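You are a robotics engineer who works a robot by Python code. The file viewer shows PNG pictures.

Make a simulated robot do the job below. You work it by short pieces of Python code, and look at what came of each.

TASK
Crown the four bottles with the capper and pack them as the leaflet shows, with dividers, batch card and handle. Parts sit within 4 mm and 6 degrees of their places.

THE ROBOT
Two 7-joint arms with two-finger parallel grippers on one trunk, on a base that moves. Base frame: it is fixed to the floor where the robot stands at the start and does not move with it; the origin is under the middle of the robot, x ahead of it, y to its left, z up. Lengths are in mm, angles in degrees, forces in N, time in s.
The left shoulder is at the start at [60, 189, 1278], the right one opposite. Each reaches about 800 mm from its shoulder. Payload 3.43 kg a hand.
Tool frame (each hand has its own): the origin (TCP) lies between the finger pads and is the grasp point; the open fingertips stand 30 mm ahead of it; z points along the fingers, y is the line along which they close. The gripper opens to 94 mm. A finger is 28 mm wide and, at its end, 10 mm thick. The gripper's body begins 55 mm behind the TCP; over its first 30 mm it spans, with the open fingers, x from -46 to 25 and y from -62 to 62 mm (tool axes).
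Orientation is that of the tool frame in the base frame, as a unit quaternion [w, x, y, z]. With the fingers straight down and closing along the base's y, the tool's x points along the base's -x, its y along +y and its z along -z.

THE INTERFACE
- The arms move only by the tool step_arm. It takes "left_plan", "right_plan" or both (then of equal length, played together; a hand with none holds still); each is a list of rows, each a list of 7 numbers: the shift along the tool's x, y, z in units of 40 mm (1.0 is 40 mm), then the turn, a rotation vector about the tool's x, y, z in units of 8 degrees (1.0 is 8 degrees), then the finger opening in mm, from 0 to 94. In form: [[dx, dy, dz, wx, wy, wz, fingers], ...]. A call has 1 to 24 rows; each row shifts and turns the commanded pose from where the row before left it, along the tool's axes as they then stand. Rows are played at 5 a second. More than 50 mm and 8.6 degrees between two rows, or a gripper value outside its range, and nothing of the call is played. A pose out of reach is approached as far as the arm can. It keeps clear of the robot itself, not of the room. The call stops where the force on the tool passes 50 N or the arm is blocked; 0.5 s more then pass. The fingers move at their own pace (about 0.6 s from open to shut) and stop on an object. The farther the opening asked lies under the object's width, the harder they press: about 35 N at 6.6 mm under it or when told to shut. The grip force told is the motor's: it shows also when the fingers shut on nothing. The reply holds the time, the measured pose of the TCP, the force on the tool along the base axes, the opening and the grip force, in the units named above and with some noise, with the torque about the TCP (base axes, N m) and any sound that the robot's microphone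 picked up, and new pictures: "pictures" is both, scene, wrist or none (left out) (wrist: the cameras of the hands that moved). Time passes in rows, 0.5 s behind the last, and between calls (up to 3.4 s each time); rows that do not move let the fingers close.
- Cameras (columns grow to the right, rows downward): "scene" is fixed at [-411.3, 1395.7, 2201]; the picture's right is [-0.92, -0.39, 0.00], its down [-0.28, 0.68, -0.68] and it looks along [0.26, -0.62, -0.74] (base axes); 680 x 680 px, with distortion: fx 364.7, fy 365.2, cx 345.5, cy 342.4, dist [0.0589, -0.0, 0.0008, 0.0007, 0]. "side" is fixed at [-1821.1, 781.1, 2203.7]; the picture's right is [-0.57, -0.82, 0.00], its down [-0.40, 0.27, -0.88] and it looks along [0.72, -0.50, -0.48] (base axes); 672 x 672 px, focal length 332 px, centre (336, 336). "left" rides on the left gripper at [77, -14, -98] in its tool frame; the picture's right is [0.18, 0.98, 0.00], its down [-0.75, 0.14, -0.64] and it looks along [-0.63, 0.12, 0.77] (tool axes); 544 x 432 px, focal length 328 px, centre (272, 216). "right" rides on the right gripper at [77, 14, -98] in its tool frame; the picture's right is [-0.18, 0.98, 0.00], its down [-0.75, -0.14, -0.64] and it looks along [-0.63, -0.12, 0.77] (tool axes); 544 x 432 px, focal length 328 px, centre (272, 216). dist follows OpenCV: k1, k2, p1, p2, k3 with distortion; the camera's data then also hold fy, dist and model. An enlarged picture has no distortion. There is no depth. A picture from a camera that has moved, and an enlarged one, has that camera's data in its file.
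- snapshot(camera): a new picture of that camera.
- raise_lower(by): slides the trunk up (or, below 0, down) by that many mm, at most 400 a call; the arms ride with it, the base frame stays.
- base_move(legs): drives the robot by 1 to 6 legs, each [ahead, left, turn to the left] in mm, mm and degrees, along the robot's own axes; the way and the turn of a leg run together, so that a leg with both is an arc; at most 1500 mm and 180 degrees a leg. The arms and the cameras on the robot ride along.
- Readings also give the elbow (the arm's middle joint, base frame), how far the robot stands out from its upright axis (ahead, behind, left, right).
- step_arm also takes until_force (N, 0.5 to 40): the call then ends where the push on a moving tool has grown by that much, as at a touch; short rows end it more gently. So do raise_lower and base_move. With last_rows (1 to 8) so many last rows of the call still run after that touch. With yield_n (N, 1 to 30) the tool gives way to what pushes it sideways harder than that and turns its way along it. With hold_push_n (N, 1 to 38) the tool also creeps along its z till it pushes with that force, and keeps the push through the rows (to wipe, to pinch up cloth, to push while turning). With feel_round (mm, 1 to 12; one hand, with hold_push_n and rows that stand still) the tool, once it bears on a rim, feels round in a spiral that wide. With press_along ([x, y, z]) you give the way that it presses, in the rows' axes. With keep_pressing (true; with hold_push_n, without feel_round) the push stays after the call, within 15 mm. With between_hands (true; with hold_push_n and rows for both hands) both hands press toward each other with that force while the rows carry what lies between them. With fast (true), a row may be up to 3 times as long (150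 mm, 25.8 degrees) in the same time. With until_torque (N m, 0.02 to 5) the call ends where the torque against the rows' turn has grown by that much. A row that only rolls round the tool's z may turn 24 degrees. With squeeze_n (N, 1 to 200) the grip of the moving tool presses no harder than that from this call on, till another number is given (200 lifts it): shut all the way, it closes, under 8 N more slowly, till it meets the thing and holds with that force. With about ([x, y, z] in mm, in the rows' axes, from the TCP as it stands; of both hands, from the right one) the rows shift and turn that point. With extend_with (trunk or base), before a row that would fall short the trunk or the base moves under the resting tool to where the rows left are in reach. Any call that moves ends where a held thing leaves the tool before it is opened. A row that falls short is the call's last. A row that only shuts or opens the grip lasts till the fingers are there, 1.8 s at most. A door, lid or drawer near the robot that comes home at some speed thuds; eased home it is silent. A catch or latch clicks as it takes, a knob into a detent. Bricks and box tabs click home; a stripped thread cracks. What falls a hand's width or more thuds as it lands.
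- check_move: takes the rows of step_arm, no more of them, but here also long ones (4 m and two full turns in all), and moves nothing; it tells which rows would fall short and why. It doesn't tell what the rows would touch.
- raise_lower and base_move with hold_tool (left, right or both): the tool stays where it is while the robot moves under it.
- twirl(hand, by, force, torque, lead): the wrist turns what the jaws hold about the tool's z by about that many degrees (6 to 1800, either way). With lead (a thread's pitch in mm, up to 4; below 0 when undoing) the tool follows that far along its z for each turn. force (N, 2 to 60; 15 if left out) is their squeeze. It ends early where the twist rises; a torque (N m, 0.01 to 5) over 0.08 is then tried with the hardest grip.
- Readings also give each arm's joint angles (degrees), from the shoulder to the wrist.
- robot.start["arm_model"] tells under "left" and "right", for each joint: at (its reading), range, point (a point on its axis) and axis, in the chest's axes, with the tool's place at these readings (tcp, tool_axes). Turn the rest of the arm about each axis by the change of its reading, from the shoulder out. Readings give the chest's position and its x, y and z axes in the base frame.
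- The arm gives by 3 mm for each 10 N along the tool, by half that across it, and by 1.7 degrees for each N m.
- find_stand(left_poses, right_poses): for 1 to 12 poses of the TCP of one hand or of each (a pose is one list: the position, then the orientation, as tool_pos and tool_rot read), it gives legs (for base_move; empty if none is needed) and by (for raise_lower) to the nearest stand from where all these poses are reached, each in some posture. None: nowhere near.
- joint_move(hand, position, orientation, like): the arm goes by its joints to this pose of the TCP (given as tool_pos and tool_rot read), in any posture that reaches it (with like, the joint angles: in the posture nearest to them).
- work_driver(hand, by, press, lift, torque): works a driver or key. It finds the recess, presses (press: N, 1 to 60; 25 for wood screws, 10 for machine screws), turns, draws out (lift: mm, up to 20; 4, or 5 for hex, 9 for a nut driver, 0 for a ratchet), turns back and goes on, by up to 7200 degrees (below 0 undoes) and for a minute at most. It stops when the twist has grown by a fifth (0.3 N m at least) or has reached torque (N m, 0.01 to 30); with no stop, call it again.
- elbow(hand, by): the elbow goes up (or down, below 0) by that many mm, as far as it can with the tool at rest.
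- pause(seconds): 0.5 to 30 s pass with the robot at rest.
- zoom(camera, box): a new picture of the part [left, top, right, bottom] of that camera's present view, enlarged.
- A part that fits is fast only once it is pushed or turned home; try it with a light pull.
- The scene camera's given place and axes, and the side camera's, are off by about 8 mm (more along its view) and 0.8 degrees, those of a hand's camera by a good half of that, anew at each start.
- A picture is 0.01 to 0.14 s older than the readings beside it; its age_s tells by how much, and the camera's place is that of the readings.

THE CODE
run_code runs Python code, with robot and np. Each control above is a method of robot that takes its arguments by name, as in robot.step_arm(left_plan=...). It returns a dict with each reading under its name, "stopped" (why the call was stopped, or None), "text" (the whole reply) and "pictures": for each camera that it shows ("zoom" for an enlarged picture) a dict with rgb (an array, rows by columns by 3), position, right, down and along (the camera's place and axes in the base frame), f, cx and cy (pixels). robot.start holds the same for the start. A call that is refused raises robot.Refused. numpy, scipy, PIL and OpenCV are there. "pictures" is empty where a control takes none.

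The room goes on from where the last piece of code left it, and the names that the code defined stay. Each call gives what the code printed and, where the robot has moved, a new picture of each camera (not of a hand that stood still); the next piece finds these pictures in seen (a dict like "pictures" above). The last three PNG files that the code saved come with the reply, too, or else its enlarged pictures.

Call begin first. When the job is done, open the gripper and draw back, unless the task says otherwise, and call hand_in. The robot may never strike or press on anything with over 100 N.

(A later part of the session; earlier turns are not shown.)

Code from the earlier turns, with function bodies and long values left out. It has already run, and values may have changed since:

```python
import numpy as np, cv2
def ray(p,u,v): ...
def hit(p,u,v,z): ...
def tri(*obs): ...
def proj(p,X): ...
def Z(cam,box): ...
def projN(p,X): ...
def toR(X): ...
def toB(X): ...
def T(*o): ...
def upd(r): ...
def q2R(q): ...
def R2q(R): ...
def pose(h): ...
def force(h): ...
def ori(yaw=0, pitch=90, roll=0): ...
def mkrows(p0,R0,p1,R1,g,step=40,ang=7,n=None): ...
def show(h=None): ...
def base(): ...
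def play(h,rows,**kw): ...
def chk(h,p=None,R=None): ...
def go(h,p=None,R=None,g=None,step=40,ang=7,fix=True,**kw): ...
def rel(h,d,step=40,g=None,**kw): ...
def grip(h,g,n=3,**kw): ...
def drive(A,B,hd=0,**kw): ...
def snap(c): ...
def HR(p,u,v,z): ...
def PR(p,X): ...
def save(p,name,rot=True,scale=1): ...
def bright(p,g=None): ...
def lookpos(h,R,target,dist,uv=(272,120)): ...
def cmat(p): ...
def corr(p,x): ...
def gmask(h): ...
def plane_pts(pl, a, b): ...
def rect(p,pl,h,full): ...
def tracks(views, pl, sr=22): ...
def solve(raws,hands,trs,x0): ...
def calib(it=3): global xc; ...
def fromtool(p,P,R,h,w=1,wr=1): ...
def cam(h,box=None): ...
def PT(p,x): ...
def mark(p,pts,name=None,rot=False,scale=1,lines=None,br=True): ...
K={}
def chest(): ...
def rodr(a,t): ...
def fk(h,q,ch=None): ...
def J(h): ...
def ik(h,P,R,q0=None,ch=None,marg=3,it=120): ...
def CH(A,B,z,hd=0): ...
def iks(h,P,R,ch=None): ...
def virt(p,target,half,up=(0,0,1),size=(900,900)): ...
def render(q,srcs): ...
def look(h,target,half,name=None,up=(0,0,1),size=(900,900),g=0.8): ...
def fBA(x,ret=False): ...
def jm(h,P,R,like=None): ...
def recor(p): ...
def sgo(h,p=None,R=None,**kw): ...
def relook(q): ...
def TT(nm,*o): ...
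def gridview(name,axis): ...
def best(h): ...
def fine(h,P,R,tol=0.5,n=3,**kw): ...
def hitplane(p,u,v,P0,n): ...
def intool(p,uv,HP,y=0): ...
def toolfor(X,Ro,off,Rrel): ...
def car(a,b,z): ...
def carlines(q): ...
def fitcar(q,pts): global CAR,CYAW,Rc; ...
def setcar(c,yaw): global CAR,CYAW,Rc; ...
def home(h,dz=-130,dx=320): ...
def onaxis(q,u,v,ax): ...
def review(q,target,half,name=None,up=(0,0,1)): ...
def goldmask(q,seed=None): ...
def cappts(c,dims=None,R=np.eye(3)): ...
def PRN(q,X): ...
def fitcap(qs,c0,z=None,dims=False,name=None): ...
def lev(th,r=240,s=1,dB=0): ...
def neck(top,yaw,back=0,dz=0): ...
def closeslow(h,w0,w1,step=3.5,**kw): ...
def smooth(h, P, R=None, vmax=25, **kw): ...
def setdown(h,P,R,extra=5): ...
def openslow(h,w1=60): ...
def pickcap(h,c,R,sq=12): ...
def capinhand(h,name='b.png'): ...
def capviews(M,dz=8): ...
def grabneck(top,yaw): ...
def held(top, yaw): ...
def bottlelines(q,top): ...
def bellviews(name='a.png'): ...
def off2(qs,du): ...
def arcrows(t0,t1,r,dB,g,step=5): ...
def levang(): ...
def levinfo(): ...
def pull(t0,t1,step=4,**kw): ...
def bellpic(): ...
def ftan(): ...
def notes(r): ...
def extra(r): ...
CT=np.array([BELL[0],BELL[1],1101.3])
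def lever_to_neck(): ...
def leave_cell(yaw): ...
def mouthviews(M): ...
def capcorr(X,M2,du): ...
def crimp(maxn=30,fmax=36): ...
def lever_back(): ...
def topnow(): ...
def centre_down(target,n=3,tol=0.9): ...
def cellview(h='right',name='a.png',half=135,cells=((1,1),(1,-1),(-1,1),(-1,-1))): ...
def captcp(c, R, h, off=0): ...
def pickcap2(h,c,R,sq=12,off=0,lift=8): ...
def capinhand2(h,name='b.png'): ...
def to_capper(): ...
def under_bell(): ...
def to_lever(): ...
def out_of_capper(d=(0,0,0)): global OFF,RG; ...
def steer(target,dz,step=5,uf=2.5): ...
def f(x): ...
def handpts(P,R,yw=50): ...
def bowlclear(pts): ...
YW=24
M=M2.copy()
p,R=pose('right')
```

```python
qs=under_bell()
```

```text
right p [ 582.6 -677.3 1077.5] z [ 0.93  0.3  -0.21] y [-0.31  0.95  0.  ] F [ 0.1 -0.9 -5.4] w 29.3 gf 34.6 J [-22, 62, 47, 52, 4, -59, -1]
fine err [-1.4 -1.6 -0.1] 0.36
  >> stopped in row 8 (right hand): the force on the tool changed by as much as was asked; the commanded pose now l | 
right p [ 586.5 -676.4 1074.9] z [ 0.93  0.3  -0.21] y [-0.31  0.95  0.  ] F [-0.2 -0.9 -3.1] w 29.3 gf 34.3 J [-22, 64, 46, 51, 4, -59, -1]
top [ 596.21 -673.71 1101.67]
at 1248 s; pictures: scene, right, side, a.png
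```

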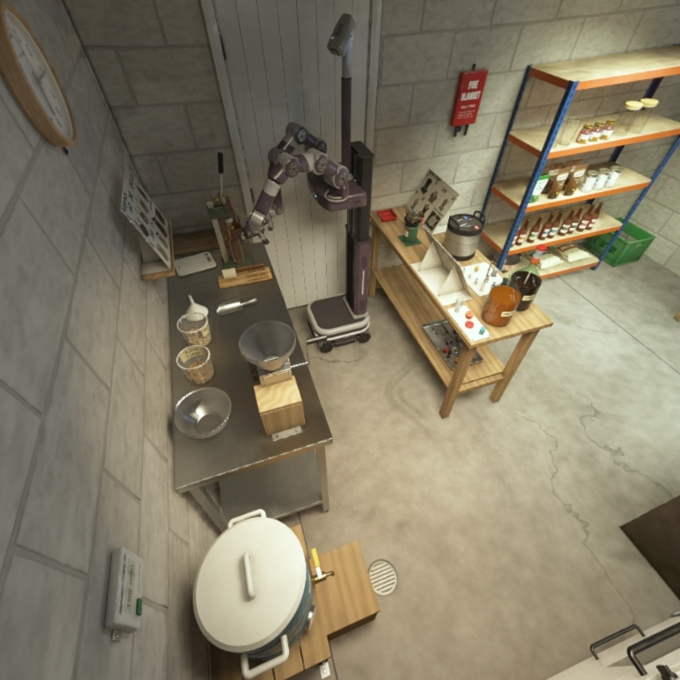

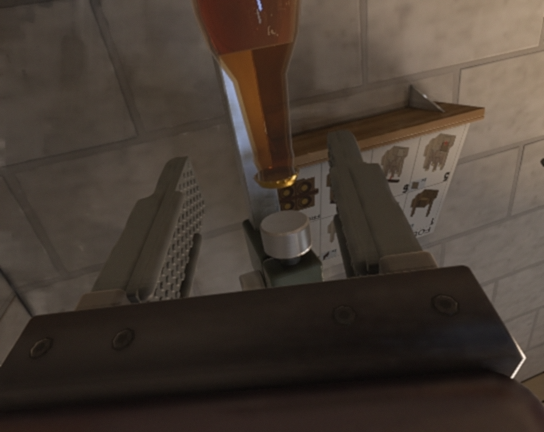

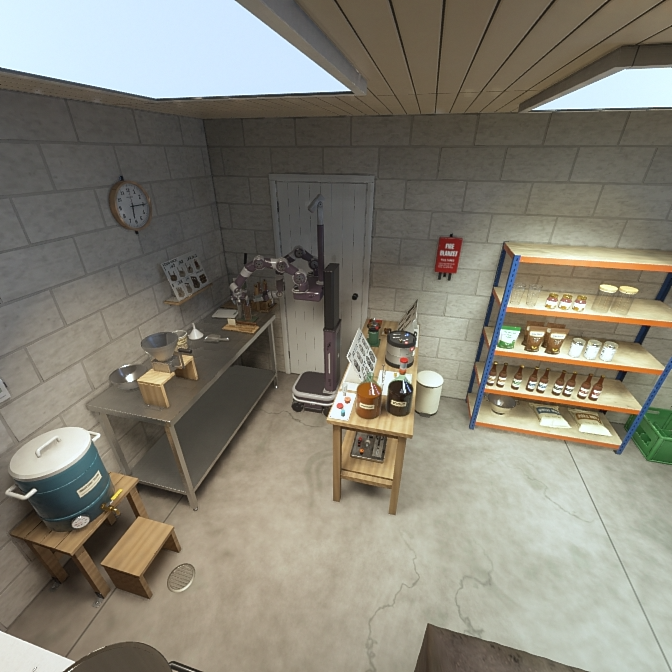

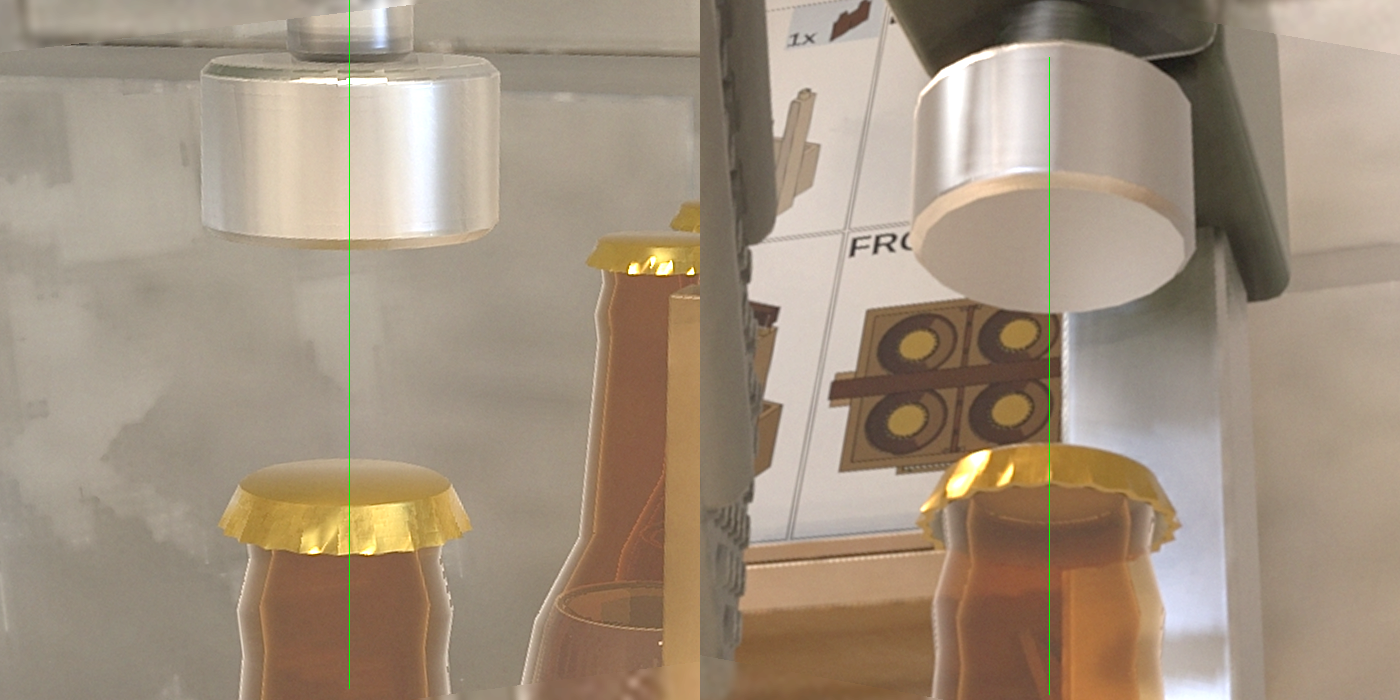

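```python
r=to_lever()
save(bellpic(),'a.png',False)
```

```text
base [  17.65 -700.28] -0.29999999999999716 chest z 1378.1 trunk [-950.0, 40.0] t 1251.5
ang 12.6 r 258.0 Ftan 0.8 Frad -1.1 FB -0.1 w 40.5 gf 0.1 [4, 30, 28, 63, -92, -93, 46]
ang 87.5 r 261.9 Ftan 2.3 Frad -0.7 FB -0.8 w 40.6 gf 1.0 [6, 21, 76, 76, -96, -91, -80]
at 1275 s; pictures: scene, right, side, a.png
```

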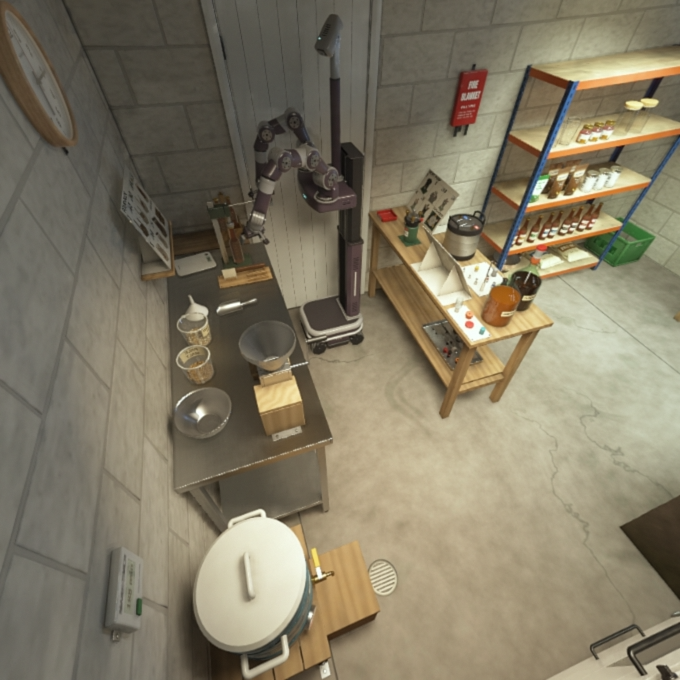

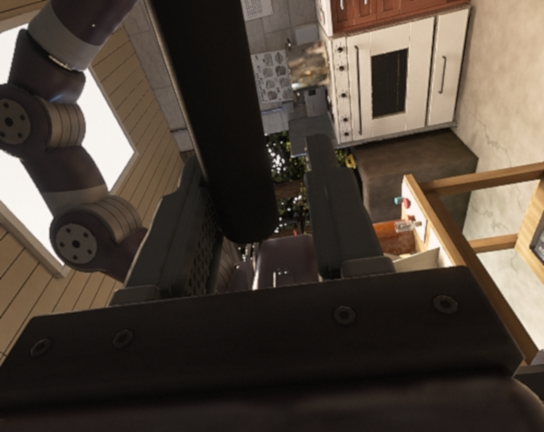

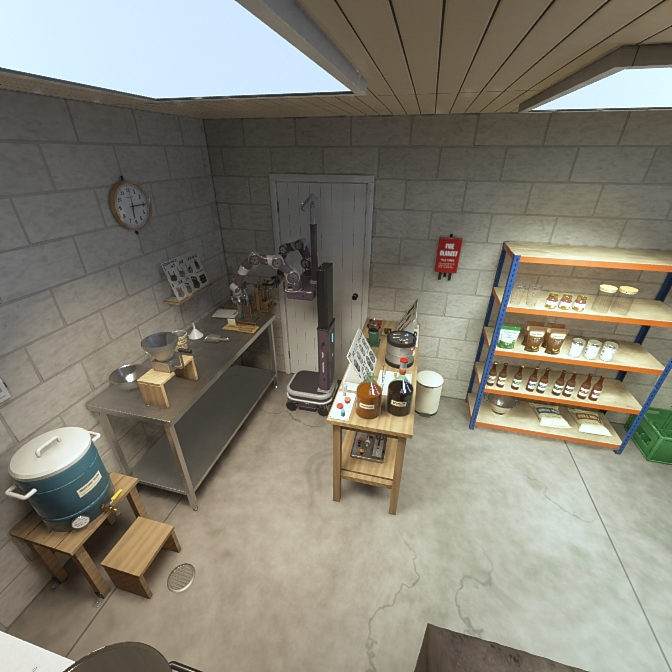

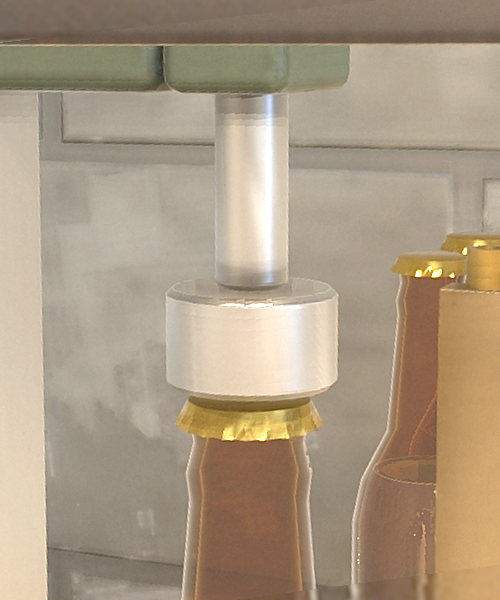

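```python
r=crimp()
save(bellpic(),'a.png',False)
```

```text
88.5 ang 89.0 r 260.9 Ftan 1.8 Frad -0.1 FB -0.7 w 40.6 gf 1.3 [6, 22, 76, 75, -96, -91, -81]
89.5 ang 89.7 r 260.8 Ftan 2.1 Frad 1.5 FB -0.6 w 40.6 gf 1.2 [6, 23, 76, 74, -96, -91, -82]
90.5 ang 90.9 r 260.4 Ftan 2.0 Frad 2.3 FB 0.7 w 40.6 gf 1.8 [6, 24, 76, 73, -96, -91, -84]
91.5 ang 91.8 r 260.2 Ftan 3.0 Frad -0.5 FB -0.1 w 40.6 gf 1.2 [6, 25, 76, 72, -97, -90, -85]
92.5 ang 92.9 r 259.9 Ftan 3.3 Frad -0.4 FB 1.1 w 40.6 gf 0.9 [6, 26, 77, 71, -97, -91, -86]
93.5 ang 94.2 r 260.2 Ftan 2.1 Frad -0.1 FB 0.1 w 41.2 gf 1.2 [6, 27, 77, 70, -97, -91, -88]
94.5 ang 94.6 r 260.3 Ftan 4.0 Frad 0.1 FB -0.0 w 41.2 gf 2.0 [6, 28, 77, 69, -97, -90, -88]
95.5 ang 95.5 r 260.9 Ftan 6.6 Frad -1.0 FB -0.2 w 41.6 gf 3.3 [6, 28, 77, 68, -96, -91, -90]
96.0 ang 96.2 r 259.2 Ftan 8.6 Frad -2.4 FB 2.7 w 41.9 gf 4.3 [6, 29, 77, 68, -97, -91, -90]
96.5 ang 96.4 r 260.6 Ftan 11.8 Frad -1.0 FB 2.5 w 42.1 gf 5.7 [6, 30, 77, 67, -96, -91, -91]
97.0 ang 96.3 r 259.7 Ftan 15.3 Frad -0.8 FB 0.4 w 42.7 gf 6.5 [6, 30, 77, 67, -96, -91, -91]
97.5 ang 97.2 r 260.6 Ftan 18.4 Frad -0.7 FB 0.6 w 43.1 gf 9.6 [6, 31, 77, 66, -96, -91, -92]
98.0 ang 97.1 r 261.2 Ftan 22.4 Frad -0.9 FB 0.6 w 42.9 gf 11.3 [6, 31, 77, 66, -96, -91, -92]
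98.3 ang 97.2 r 260.8 Ftan 25.1 Frad -0.6 FB -1.6 w 43.1 gf 11.5 [6, 31, 77, 65, -96, -91, -92]
98.6 ang 97.8 r 260.5 Ftan 26.6 Frad -1.8 FB -0.5 w 43.3 gf 12.8 [6, 32, 77, 65, -96, -92, -93]
98.9 ang 96.4 r 259.1 Ftan 17.8 Frad 1.7 FB 2.7 w 57.0 gf 8.6 [6, 32, 77, 66, -96, -93, -92]
['heard: snap', 'stopped in row 2 (right hand): the force on the tool passed its limit at 62 N (the readings are from after the stop); the commanded pose is now the measured one'] stopped in row 2 (right hand): the force on the tool passed its limit at 62 N (the readings are from after the stop); the commanded pose is now the measured one
at 1285 s; hardest force stop 62 N; pictures: scene, right, side, a.png
```

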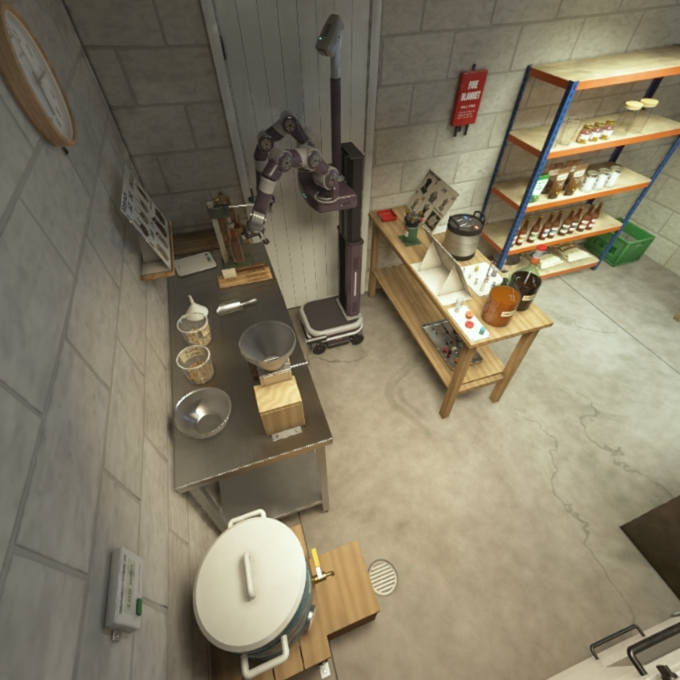

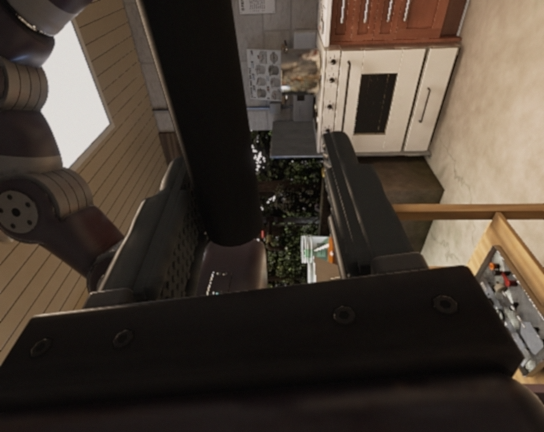

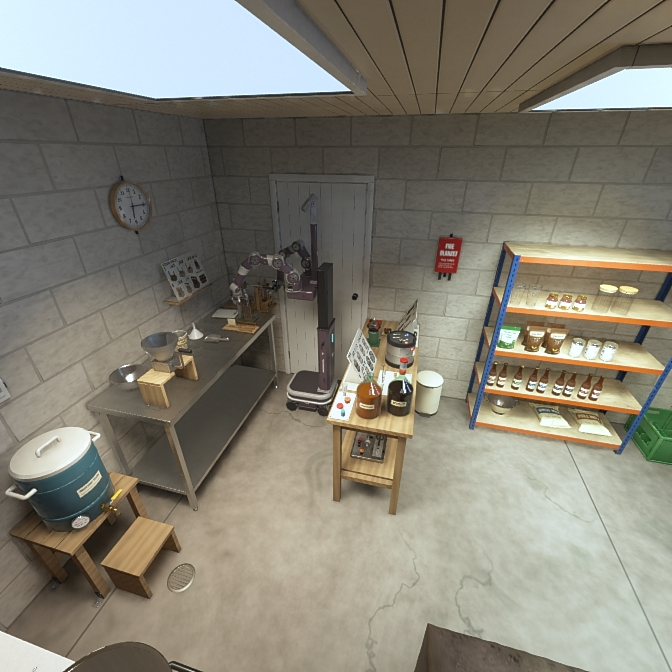

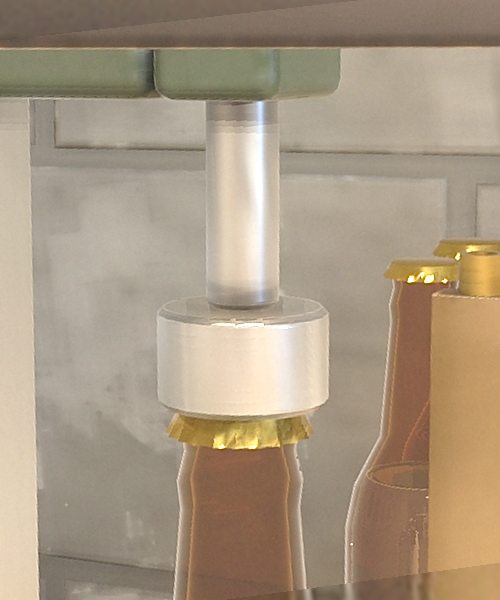

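```python
lever_back()
lever_to_neck(); OFF,RG=grabneck(CT+np.array([0.3,0.7,0]),18)
rel('right',[0,0,7],step=3); show('right')
smooth('right',*held([490,-680,1109],18),vmax=15)
smooth('right',*held([490,-700,1220],18))
smooth('right',*held([480,-900,1220],0))
smooth('right',*held([485,-955,1212],0))
sgo('left',[430,-520,1170],ori(-50,62),fix=False); sgo('left',[400,-760,1110],ori(-45,60))
NL=car(-34.9,38.5,1207); print(NL)
TG=NL+[-1,0,0]
P,R=held(TG,0); r=smooth('right',P,R,vmax=15,until_force=2.5); fine('right',P,R,n=1,tol=0.6,until_force=2.5); show('right')
top=topnow(); print(top)
q=look('left',car(-25,25,985),95,size=(900,900)); K['c']=q
mark(q,[],'a.png',lines=carlines(q)+bottlelines(q,np.r_[NL[:2],top[2]]),br=False)
```

```text
ang 90.4 r 257.7 Ftan 1.2 Frad -0.9 FB 1.0 w 39.9 gf 0.6 [6, 25, 76, 72, -97, -92, -86]
ang 88.1 r 255.8 Ftan 2.5 Frad 0.9 FB 0.1 w 39.9 gf 1.1 [6, 22, 75, 75, -96, -91, -80]
ang 11.9 r 254.3 Ftan 0.5 Frad 0.1 FB -0.3 w 39.6 gf 0.0 [3, 33, 26, 63, -92, -93, 46]
ang 12.0 r 253.7 Ftan -0.7 Frad -0.6 FB -0.0 w 59.4 gf 0.0 [3, 33, 26, 63, -92, -93, 46]
fine err [-0.2  0.7 -0.4] 0.32
right p [ 586.3 -676.7 1075.5] z [ 0.93  0.3  -0.21] y [-0.31  0.95 -0.  ] F [-0.  -1.2  0.4] w 29.5 gf 34.5 J [-26, 56, 53, 60, 8, -68, -2]
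top in tool [-28.55  -0.13   4.95]
right p [ 587.3 -678.2 1083.4] z [ 0.93  0.3  -0.21] y [-0.31  0.95 -0.  ] F [-1.2 -1.1 -5.3] w 29.4 gf 34.6 J [-25, 54, 54, 61, 8, -67, -2]
[ 565.14 -958.59 1207.  ]
fine err [ 1.3  1.  -1.2] 0.23
right p [ 552.2 -959.3 1182.2] z [ 0.98  0.   -0.21] y [-0.  1. -0.] F [ 0.2  0.6 -5.1] w 28.9 gf 33.1 J [13, 25, 62, 88, -14, -73, 1]
[ 562.93 -959.67 1208.19]
at 1330 s; pictures: scene, right, left, side, a.png
```

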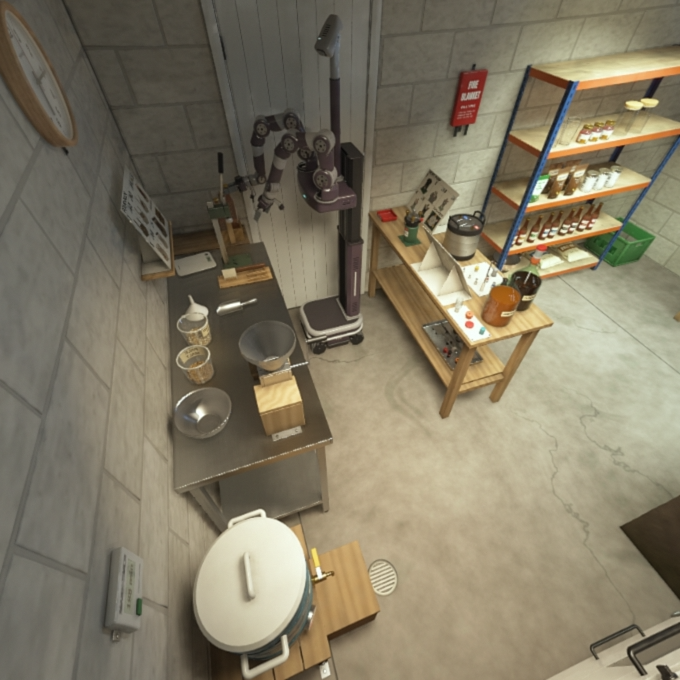

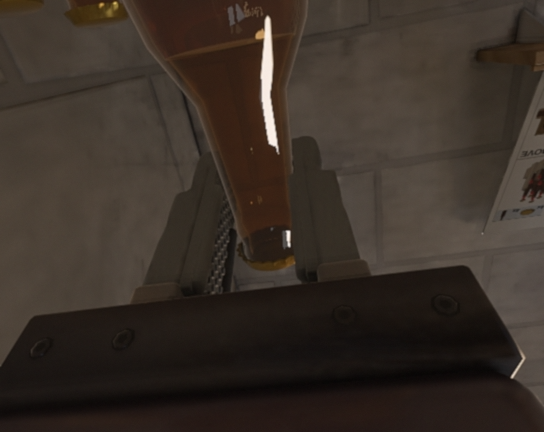

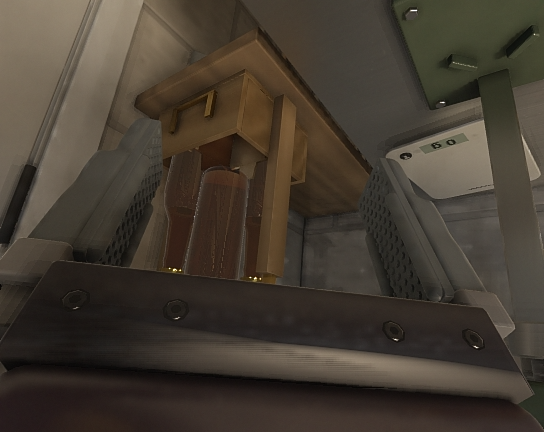

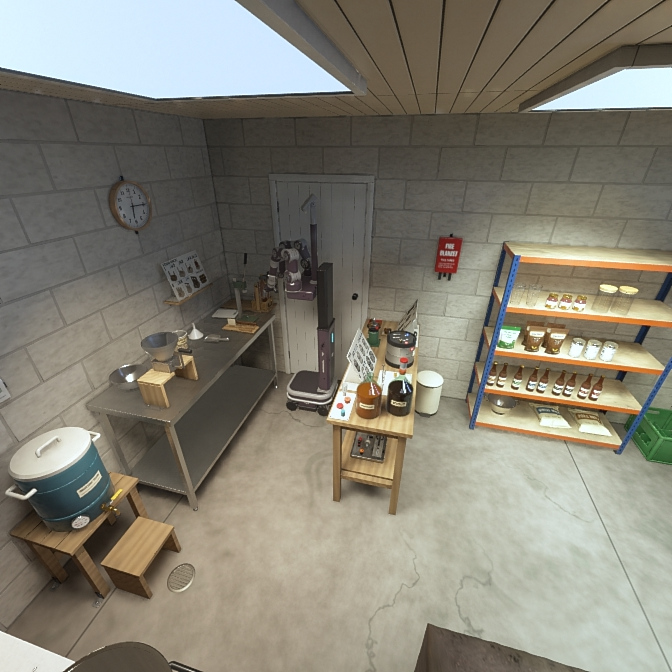

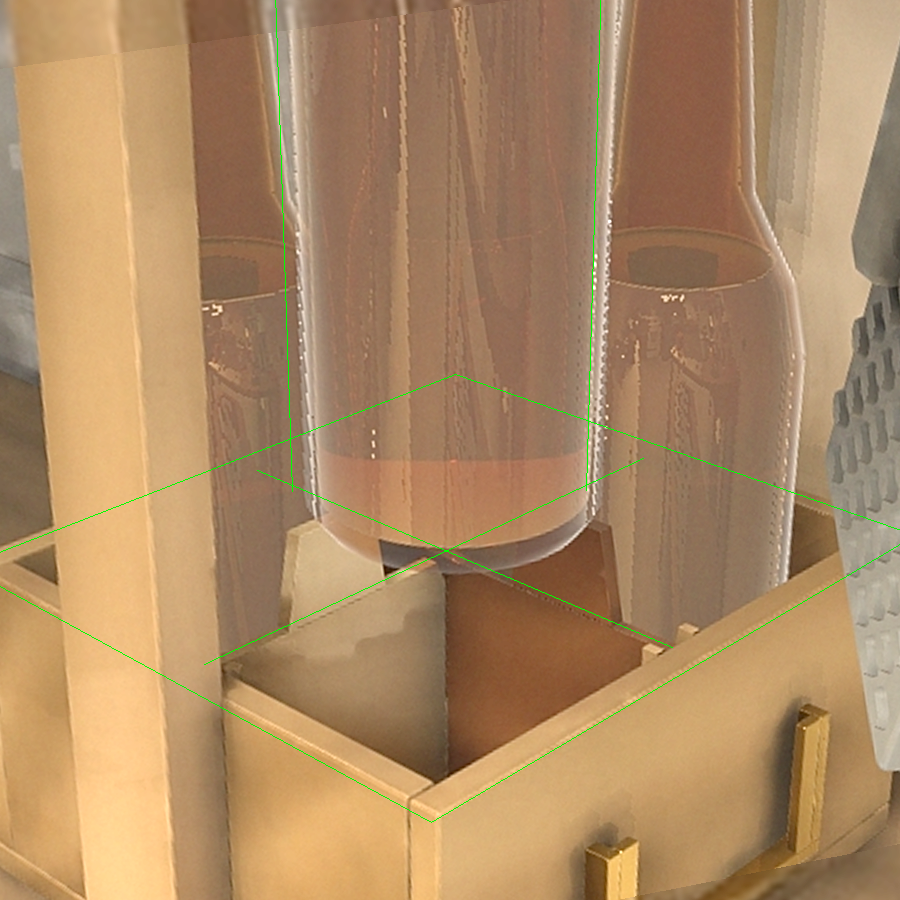

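```python
TG=NL+[-0.3,0,0]
r=steer(TG,-8,2); r=steer(TG,-22)
if not r['stopped']: r=steer(TG,-35)
if not r['stopped']: r=steer(TG,1106-topnow()[2])
if not r['stopped']: r=steer(TG,-12,1.5,4)
if topnow()[2]<1101: centre_down(TG,n=2,tol=1.3)
q=look('left',car(-25,25,985),110,size=(900,900)); K['c']=q
mark(q,[],'a.png',lines=carlines(q)+bottlelines(q,np.r_[NL[:2],1098]),br=False)
```

```text
top [ 565.7 -958.5 1200.3] [-1.   0.1 -5.6]
top [ 564.4 -957.8 1179. ] [ 1.  -0.1 -5.1]
top [ 564.4 -957.5 1142.4] [ 0.1 -0.6 -4.6]
top [ 566.2 -958.9 1107.5] [-0.4 -0.  -4.7]
  >> stopped in row 9 (right hand): the force on the tool changed by as much as was asked; the commanded pose now l | 
top [ 564.7 -960.2 1098.3] [ 0.5  0.8 -3.3]
top [ 564.7 -960.2 1098.3] err [0.2 1.6 0. ]
  >> stopped in row 5 (right hand): the force on the tool changed by as much as was asked; the commanded pose now l | 
top [ 564.3 -957.  1098.1] err [ 0.5 -1.6  0. ]
  >> stopped in row 5 (right hand): the force on the tool changed by as much as was asked; the commanded pose now l | 
top [ 565.5 -959.  1098.6] [-0.5 -0.4 -3. ]
at 1344 s; pictures: scene, right, side, a.png
```

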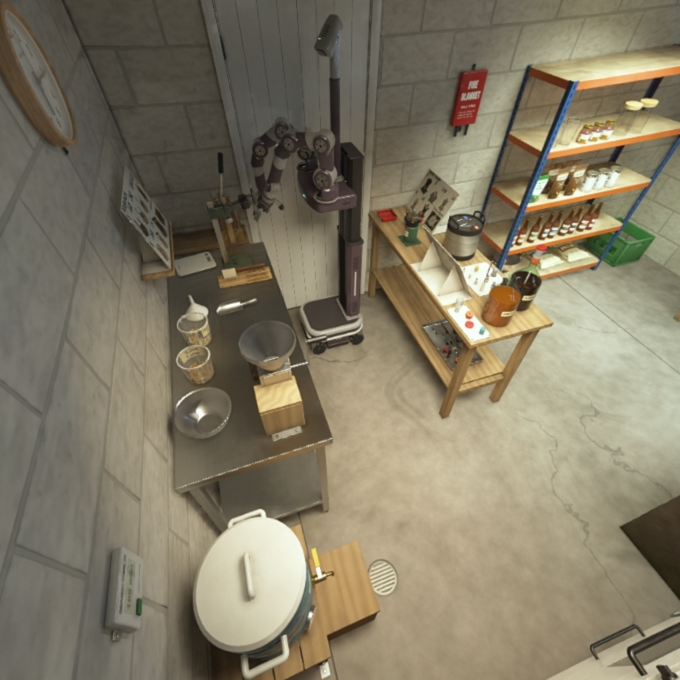

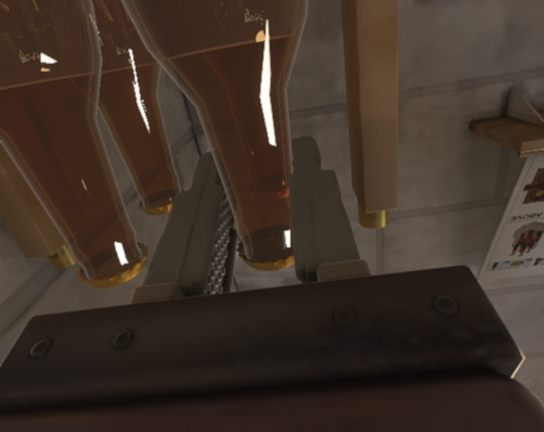

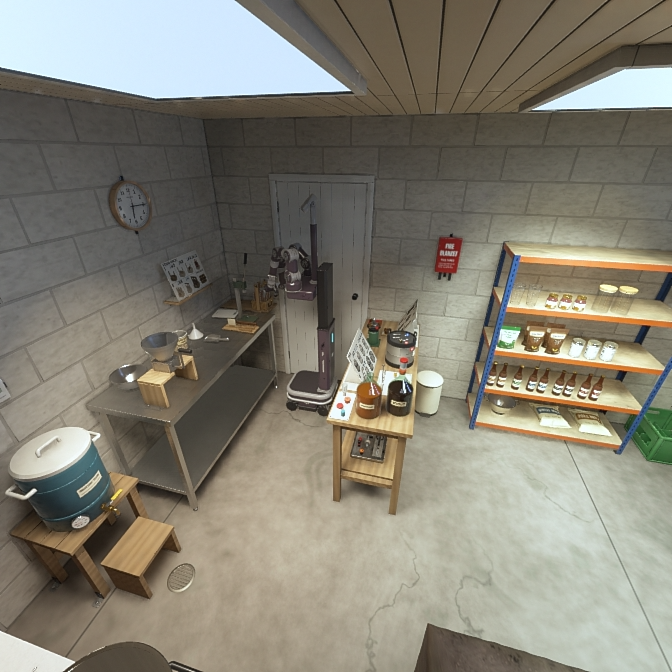

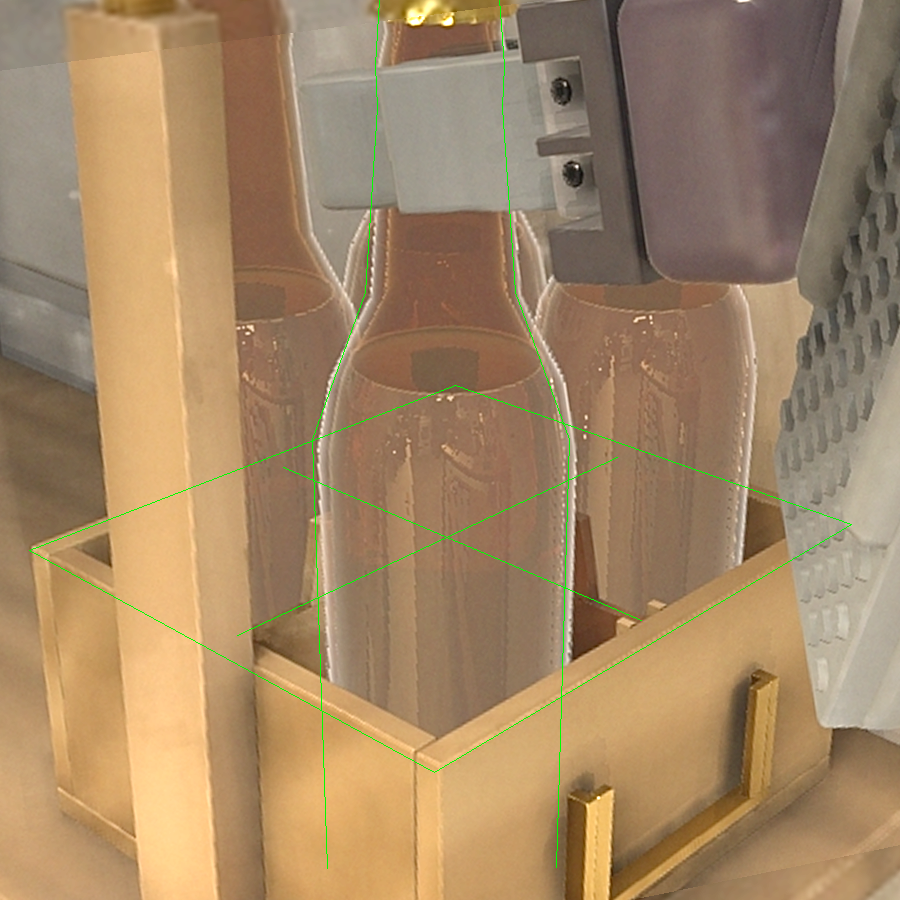

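```python
openslow('right',46); leave_cell(0)
sgo('right',[440,-930,1180],ori(0,12),fix=False,g=60)
K['h1']=look('left',car(-78,0,905),60,'a.png',size=(1000,900))
sgo('left',[400,-800,1030],ori(-52,62),fix=False); show('left')
K['h2']=look('left',car(-78,0,905),60,'b.png',size=(1000,900))
```

```text
left p [ 400.1 -799.5 1031.3] z [ 0.29 -0.37 -0.88] y [0.79 0.62 0.  ] F [0.1 0.3 0.3] w 93.8 gf 0.1 J [-38, 21, 81, 56, 132, 8, -144]
at 1352 s; pictures: scene, right, left, side, a.png, b.png
```

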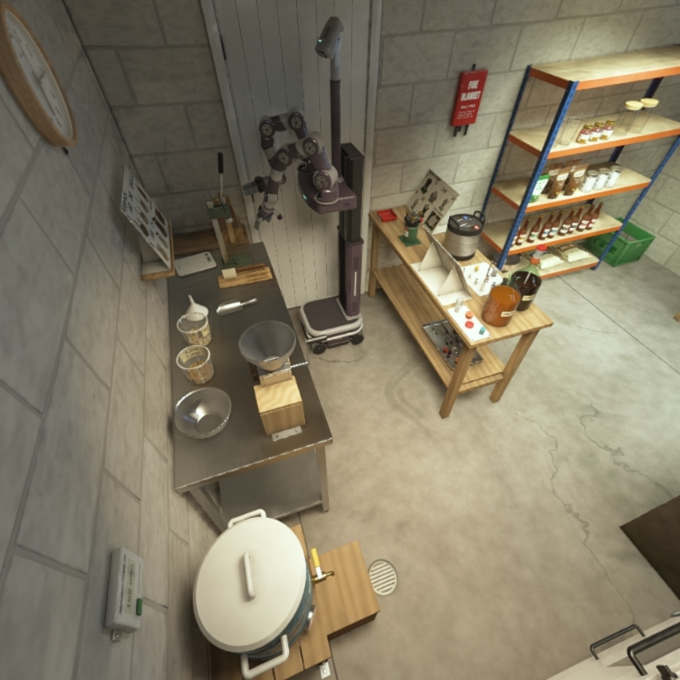

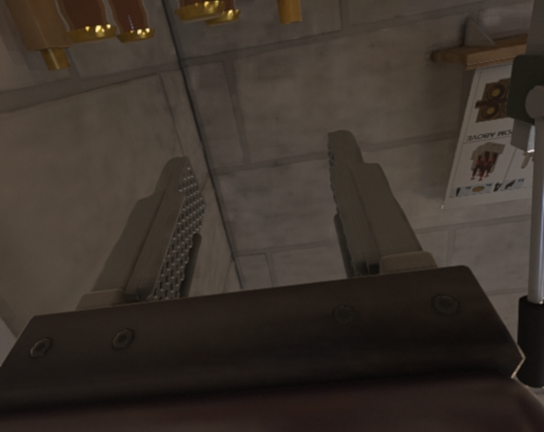

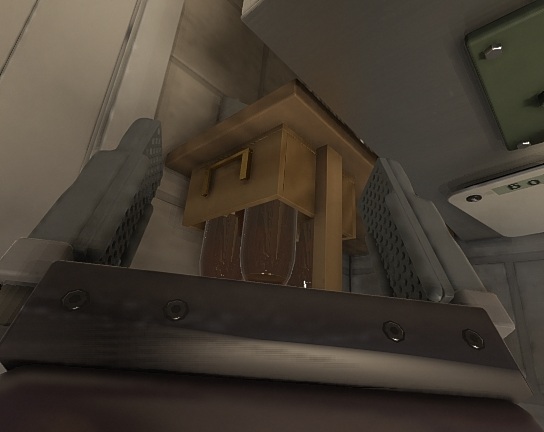

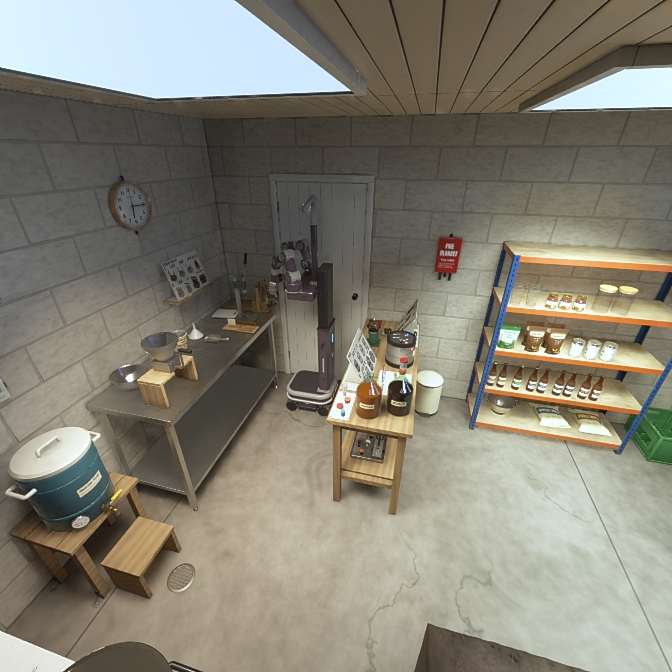

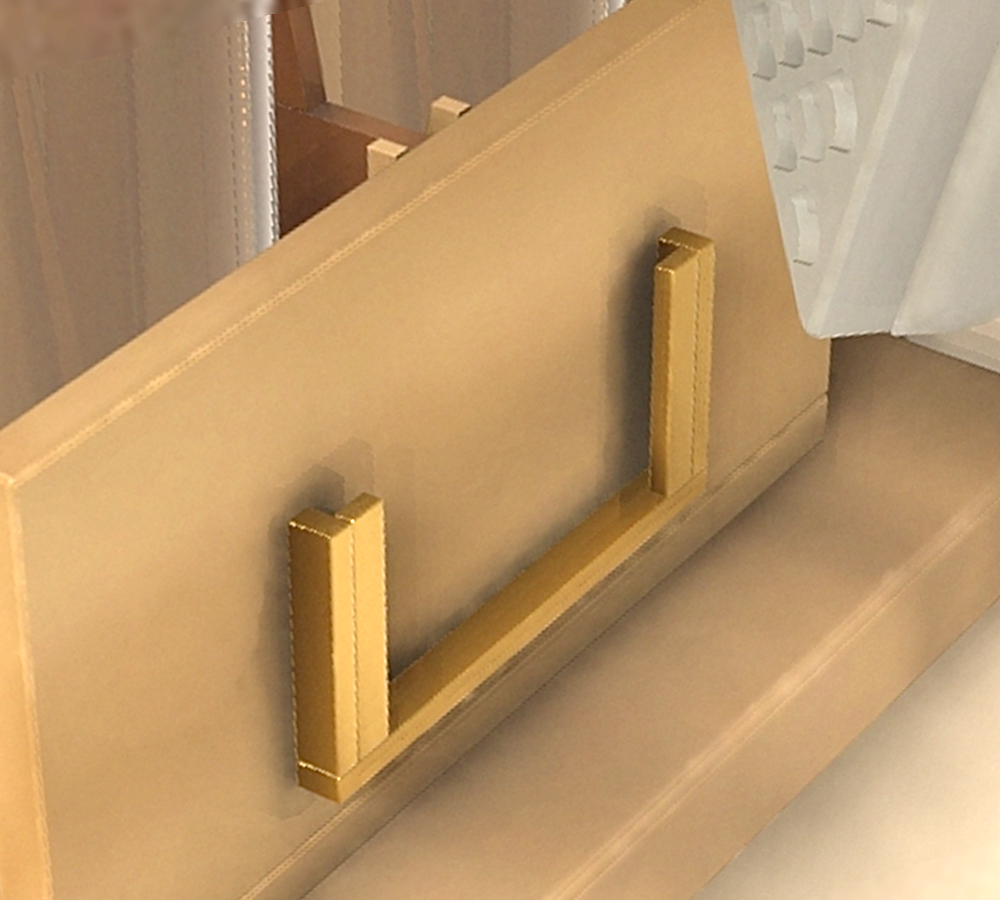

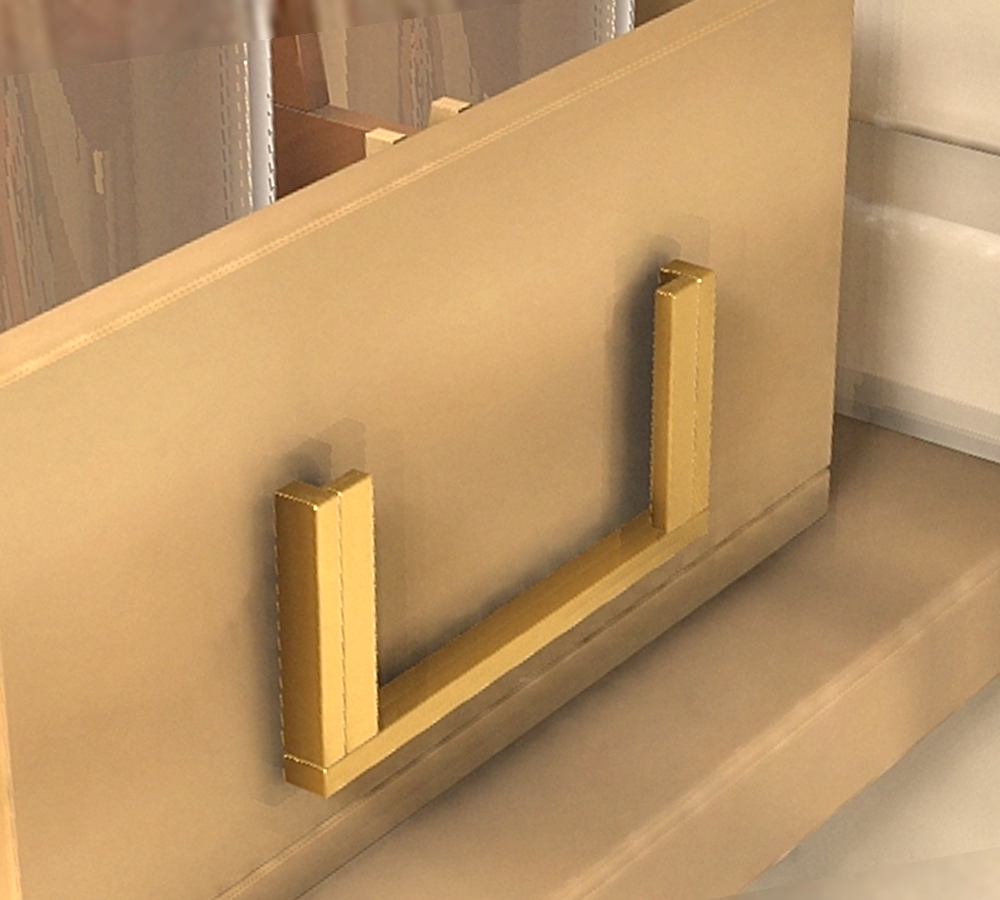

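```python
H={}
for nm,a,b in [('L wall outer top',(290,522),(276,492)),('L front outer top',(331,537),(317,509)),('L lip front tip',(383,499),(370,475)),('L lip back tip',(366,493),(355,469)),('L inner corner',(336,514),(324,487)),('L wall inner',(311,507),(298,480)),
               ('R front outer top',(714,240),(715,271)),('R wall outer top',(676,228),(678,260)),('R wall inner',(660,239),(661,270)),('R lip front tip',(669,271),(668,296)),('R lip back tip',(655,266),(655,291)),
               ('L floor front',(337,773),(325,767)),('L floor wall',(298,763),(285,757)),('R floor front',(707,470),(708,507))]:
    H[nm]=TT(nm,('h1',*a),('h2',*b))
sgo('left',[400,-760,1110],ori(-45,60),fix=False); sgo('left',[430,-520,1170],ori(-50,62),fix=False); home('left')
drive(-30,-700); drive(-30,-420)
home('right')
```

```text
L wall outer top [ 525.7 -960.4  913.6] [0.3 0.3]
L front outer top [ 522.  -963.1  911.5] [0.3 0.3]
L lip front tip [ 520.1 -970.4  913.3] [0.4 0.4]
L lip back tip [ 522.2 -970.1  913.5] [0.3 0.3]
L inner corner [ 522.9 -965.5  912.9] [0.3 0.3]
L wall inner [ 525.6 -964.2  913.6] [0.3 0.3]
R front outer top [  520.4 -1042.    912.7] [0.2 0.2]
R wall outer top [  525.4 -1040.8   913.4] [0.2 0.2]
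R wall inner [  526.3 -1038.4   912.6] [0.3 0.3]
R lip front tip [  521.5 -1033.    912.2] [0.3 0.3]
R lip back tip [  523.2 -1032.4   912.7] [0.3 0.3]
L floor front [ 522.3 -963.4  877.2] [0.2 0.2]
L floor wall [ 526.7 -961.5  877.9] [0.3 0.3]
R floor front [  517.4 -1037.4   881.3] [0.2 0.2]
base [ -34.29 -699.54] -0.3999999999999986 chest z 1373.5 trunk [-946.0, 44.0] t 1359.5
base [ -30.14 -417.86] -0.7999999999999972 chest z 1374.5 trunk [-946.0, 44.0] t 1361.6
right p [ 288.7 -620.6 1243. ] z [ 0.  0. -1.] y [0.01 1.   0.  ] F [-1.   0.7 -0.3] w 59.7 gf 0.0 J [1, -1, 25, 126, 0, 30, -1]
at 1364 s; pictures: scene, right, left, side
```

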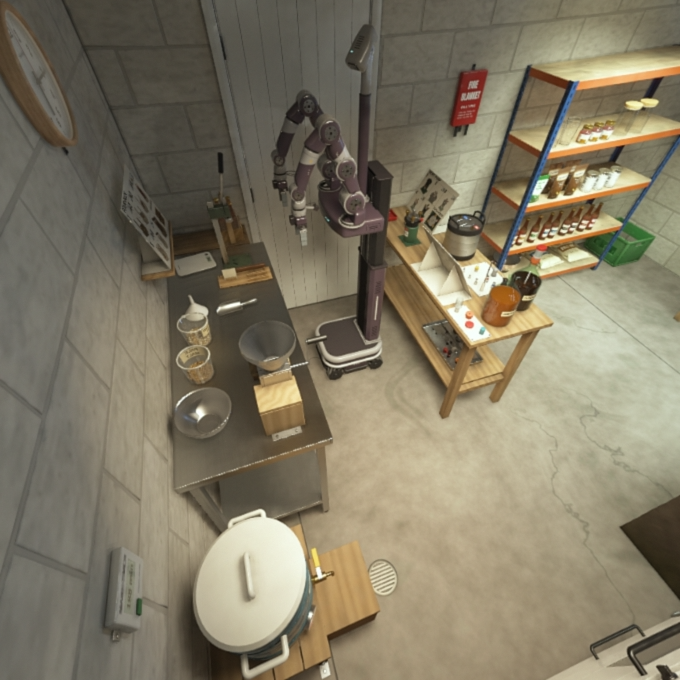

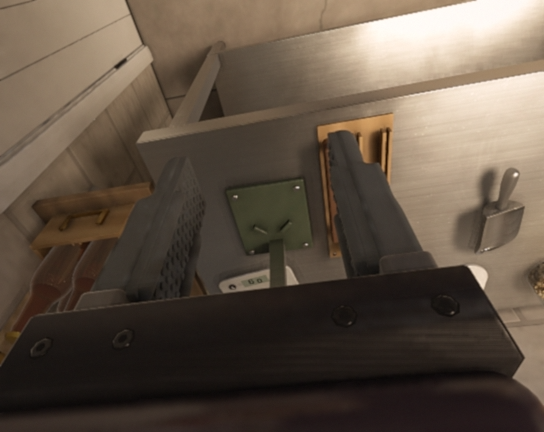

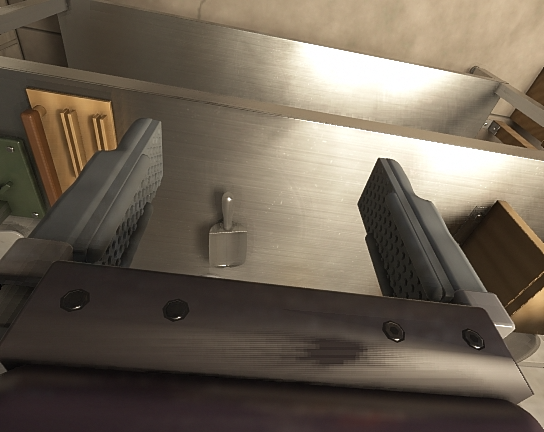

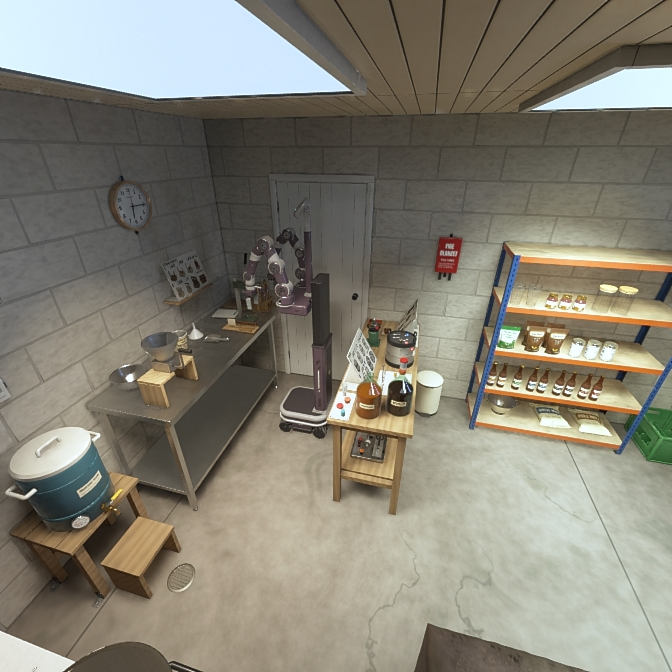

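```python
drive(-30,-330,0); drive(130,-330,0)
sgo('right',[530,-585,1040],ori(22,72),fix=False,g=94)
sgo('left',[560,-370,1060],ori(-55,70),fix=False); show()
CD=np.array([670,-513.6,905.])
K['c1']=look('right',CD,60,'a.png',size=(900,900))
K['c2']=look('left',CD,60,'b.png',size=(900,900))
K['c3']=look('left',[660,-640,960],150,'c.png',size=(900,900))
K['c4']=look('right',[660,-640,960],150,size=(900,900))
```

```text
base [ -33.6  -333.07] 0.10000000000000142 chest z 1374.2 trunk [-947.0, 43.0] t 1366.1
base [ 130.61 -333.17] 0.29999999999999716 chest z 1374.3 trunk [-947.0, 43.0] t 1368.1
left p [ 560.8 -368.2 1056.9] z [ 0.2  -0.28 -0.94] y [0.82 0.57 0.  ] F [ 0.9  0.1 -0.3] w 93.8 gf 0.0 J [-28, 26, 55, 75, 60, 10, -86]
right p [ 527.5 -583.4 1038.4] z [ 0.29  0.12 -0.95] y [-0.37  0.93  0.01] F [0.5 0.1 0.2] w 93.8 gf 0.0 J [18, 1, 90, 68, 60, 13, -97]
at 1373 s; pictures: scene, right, left, side, a.png, b.png, c.png
```

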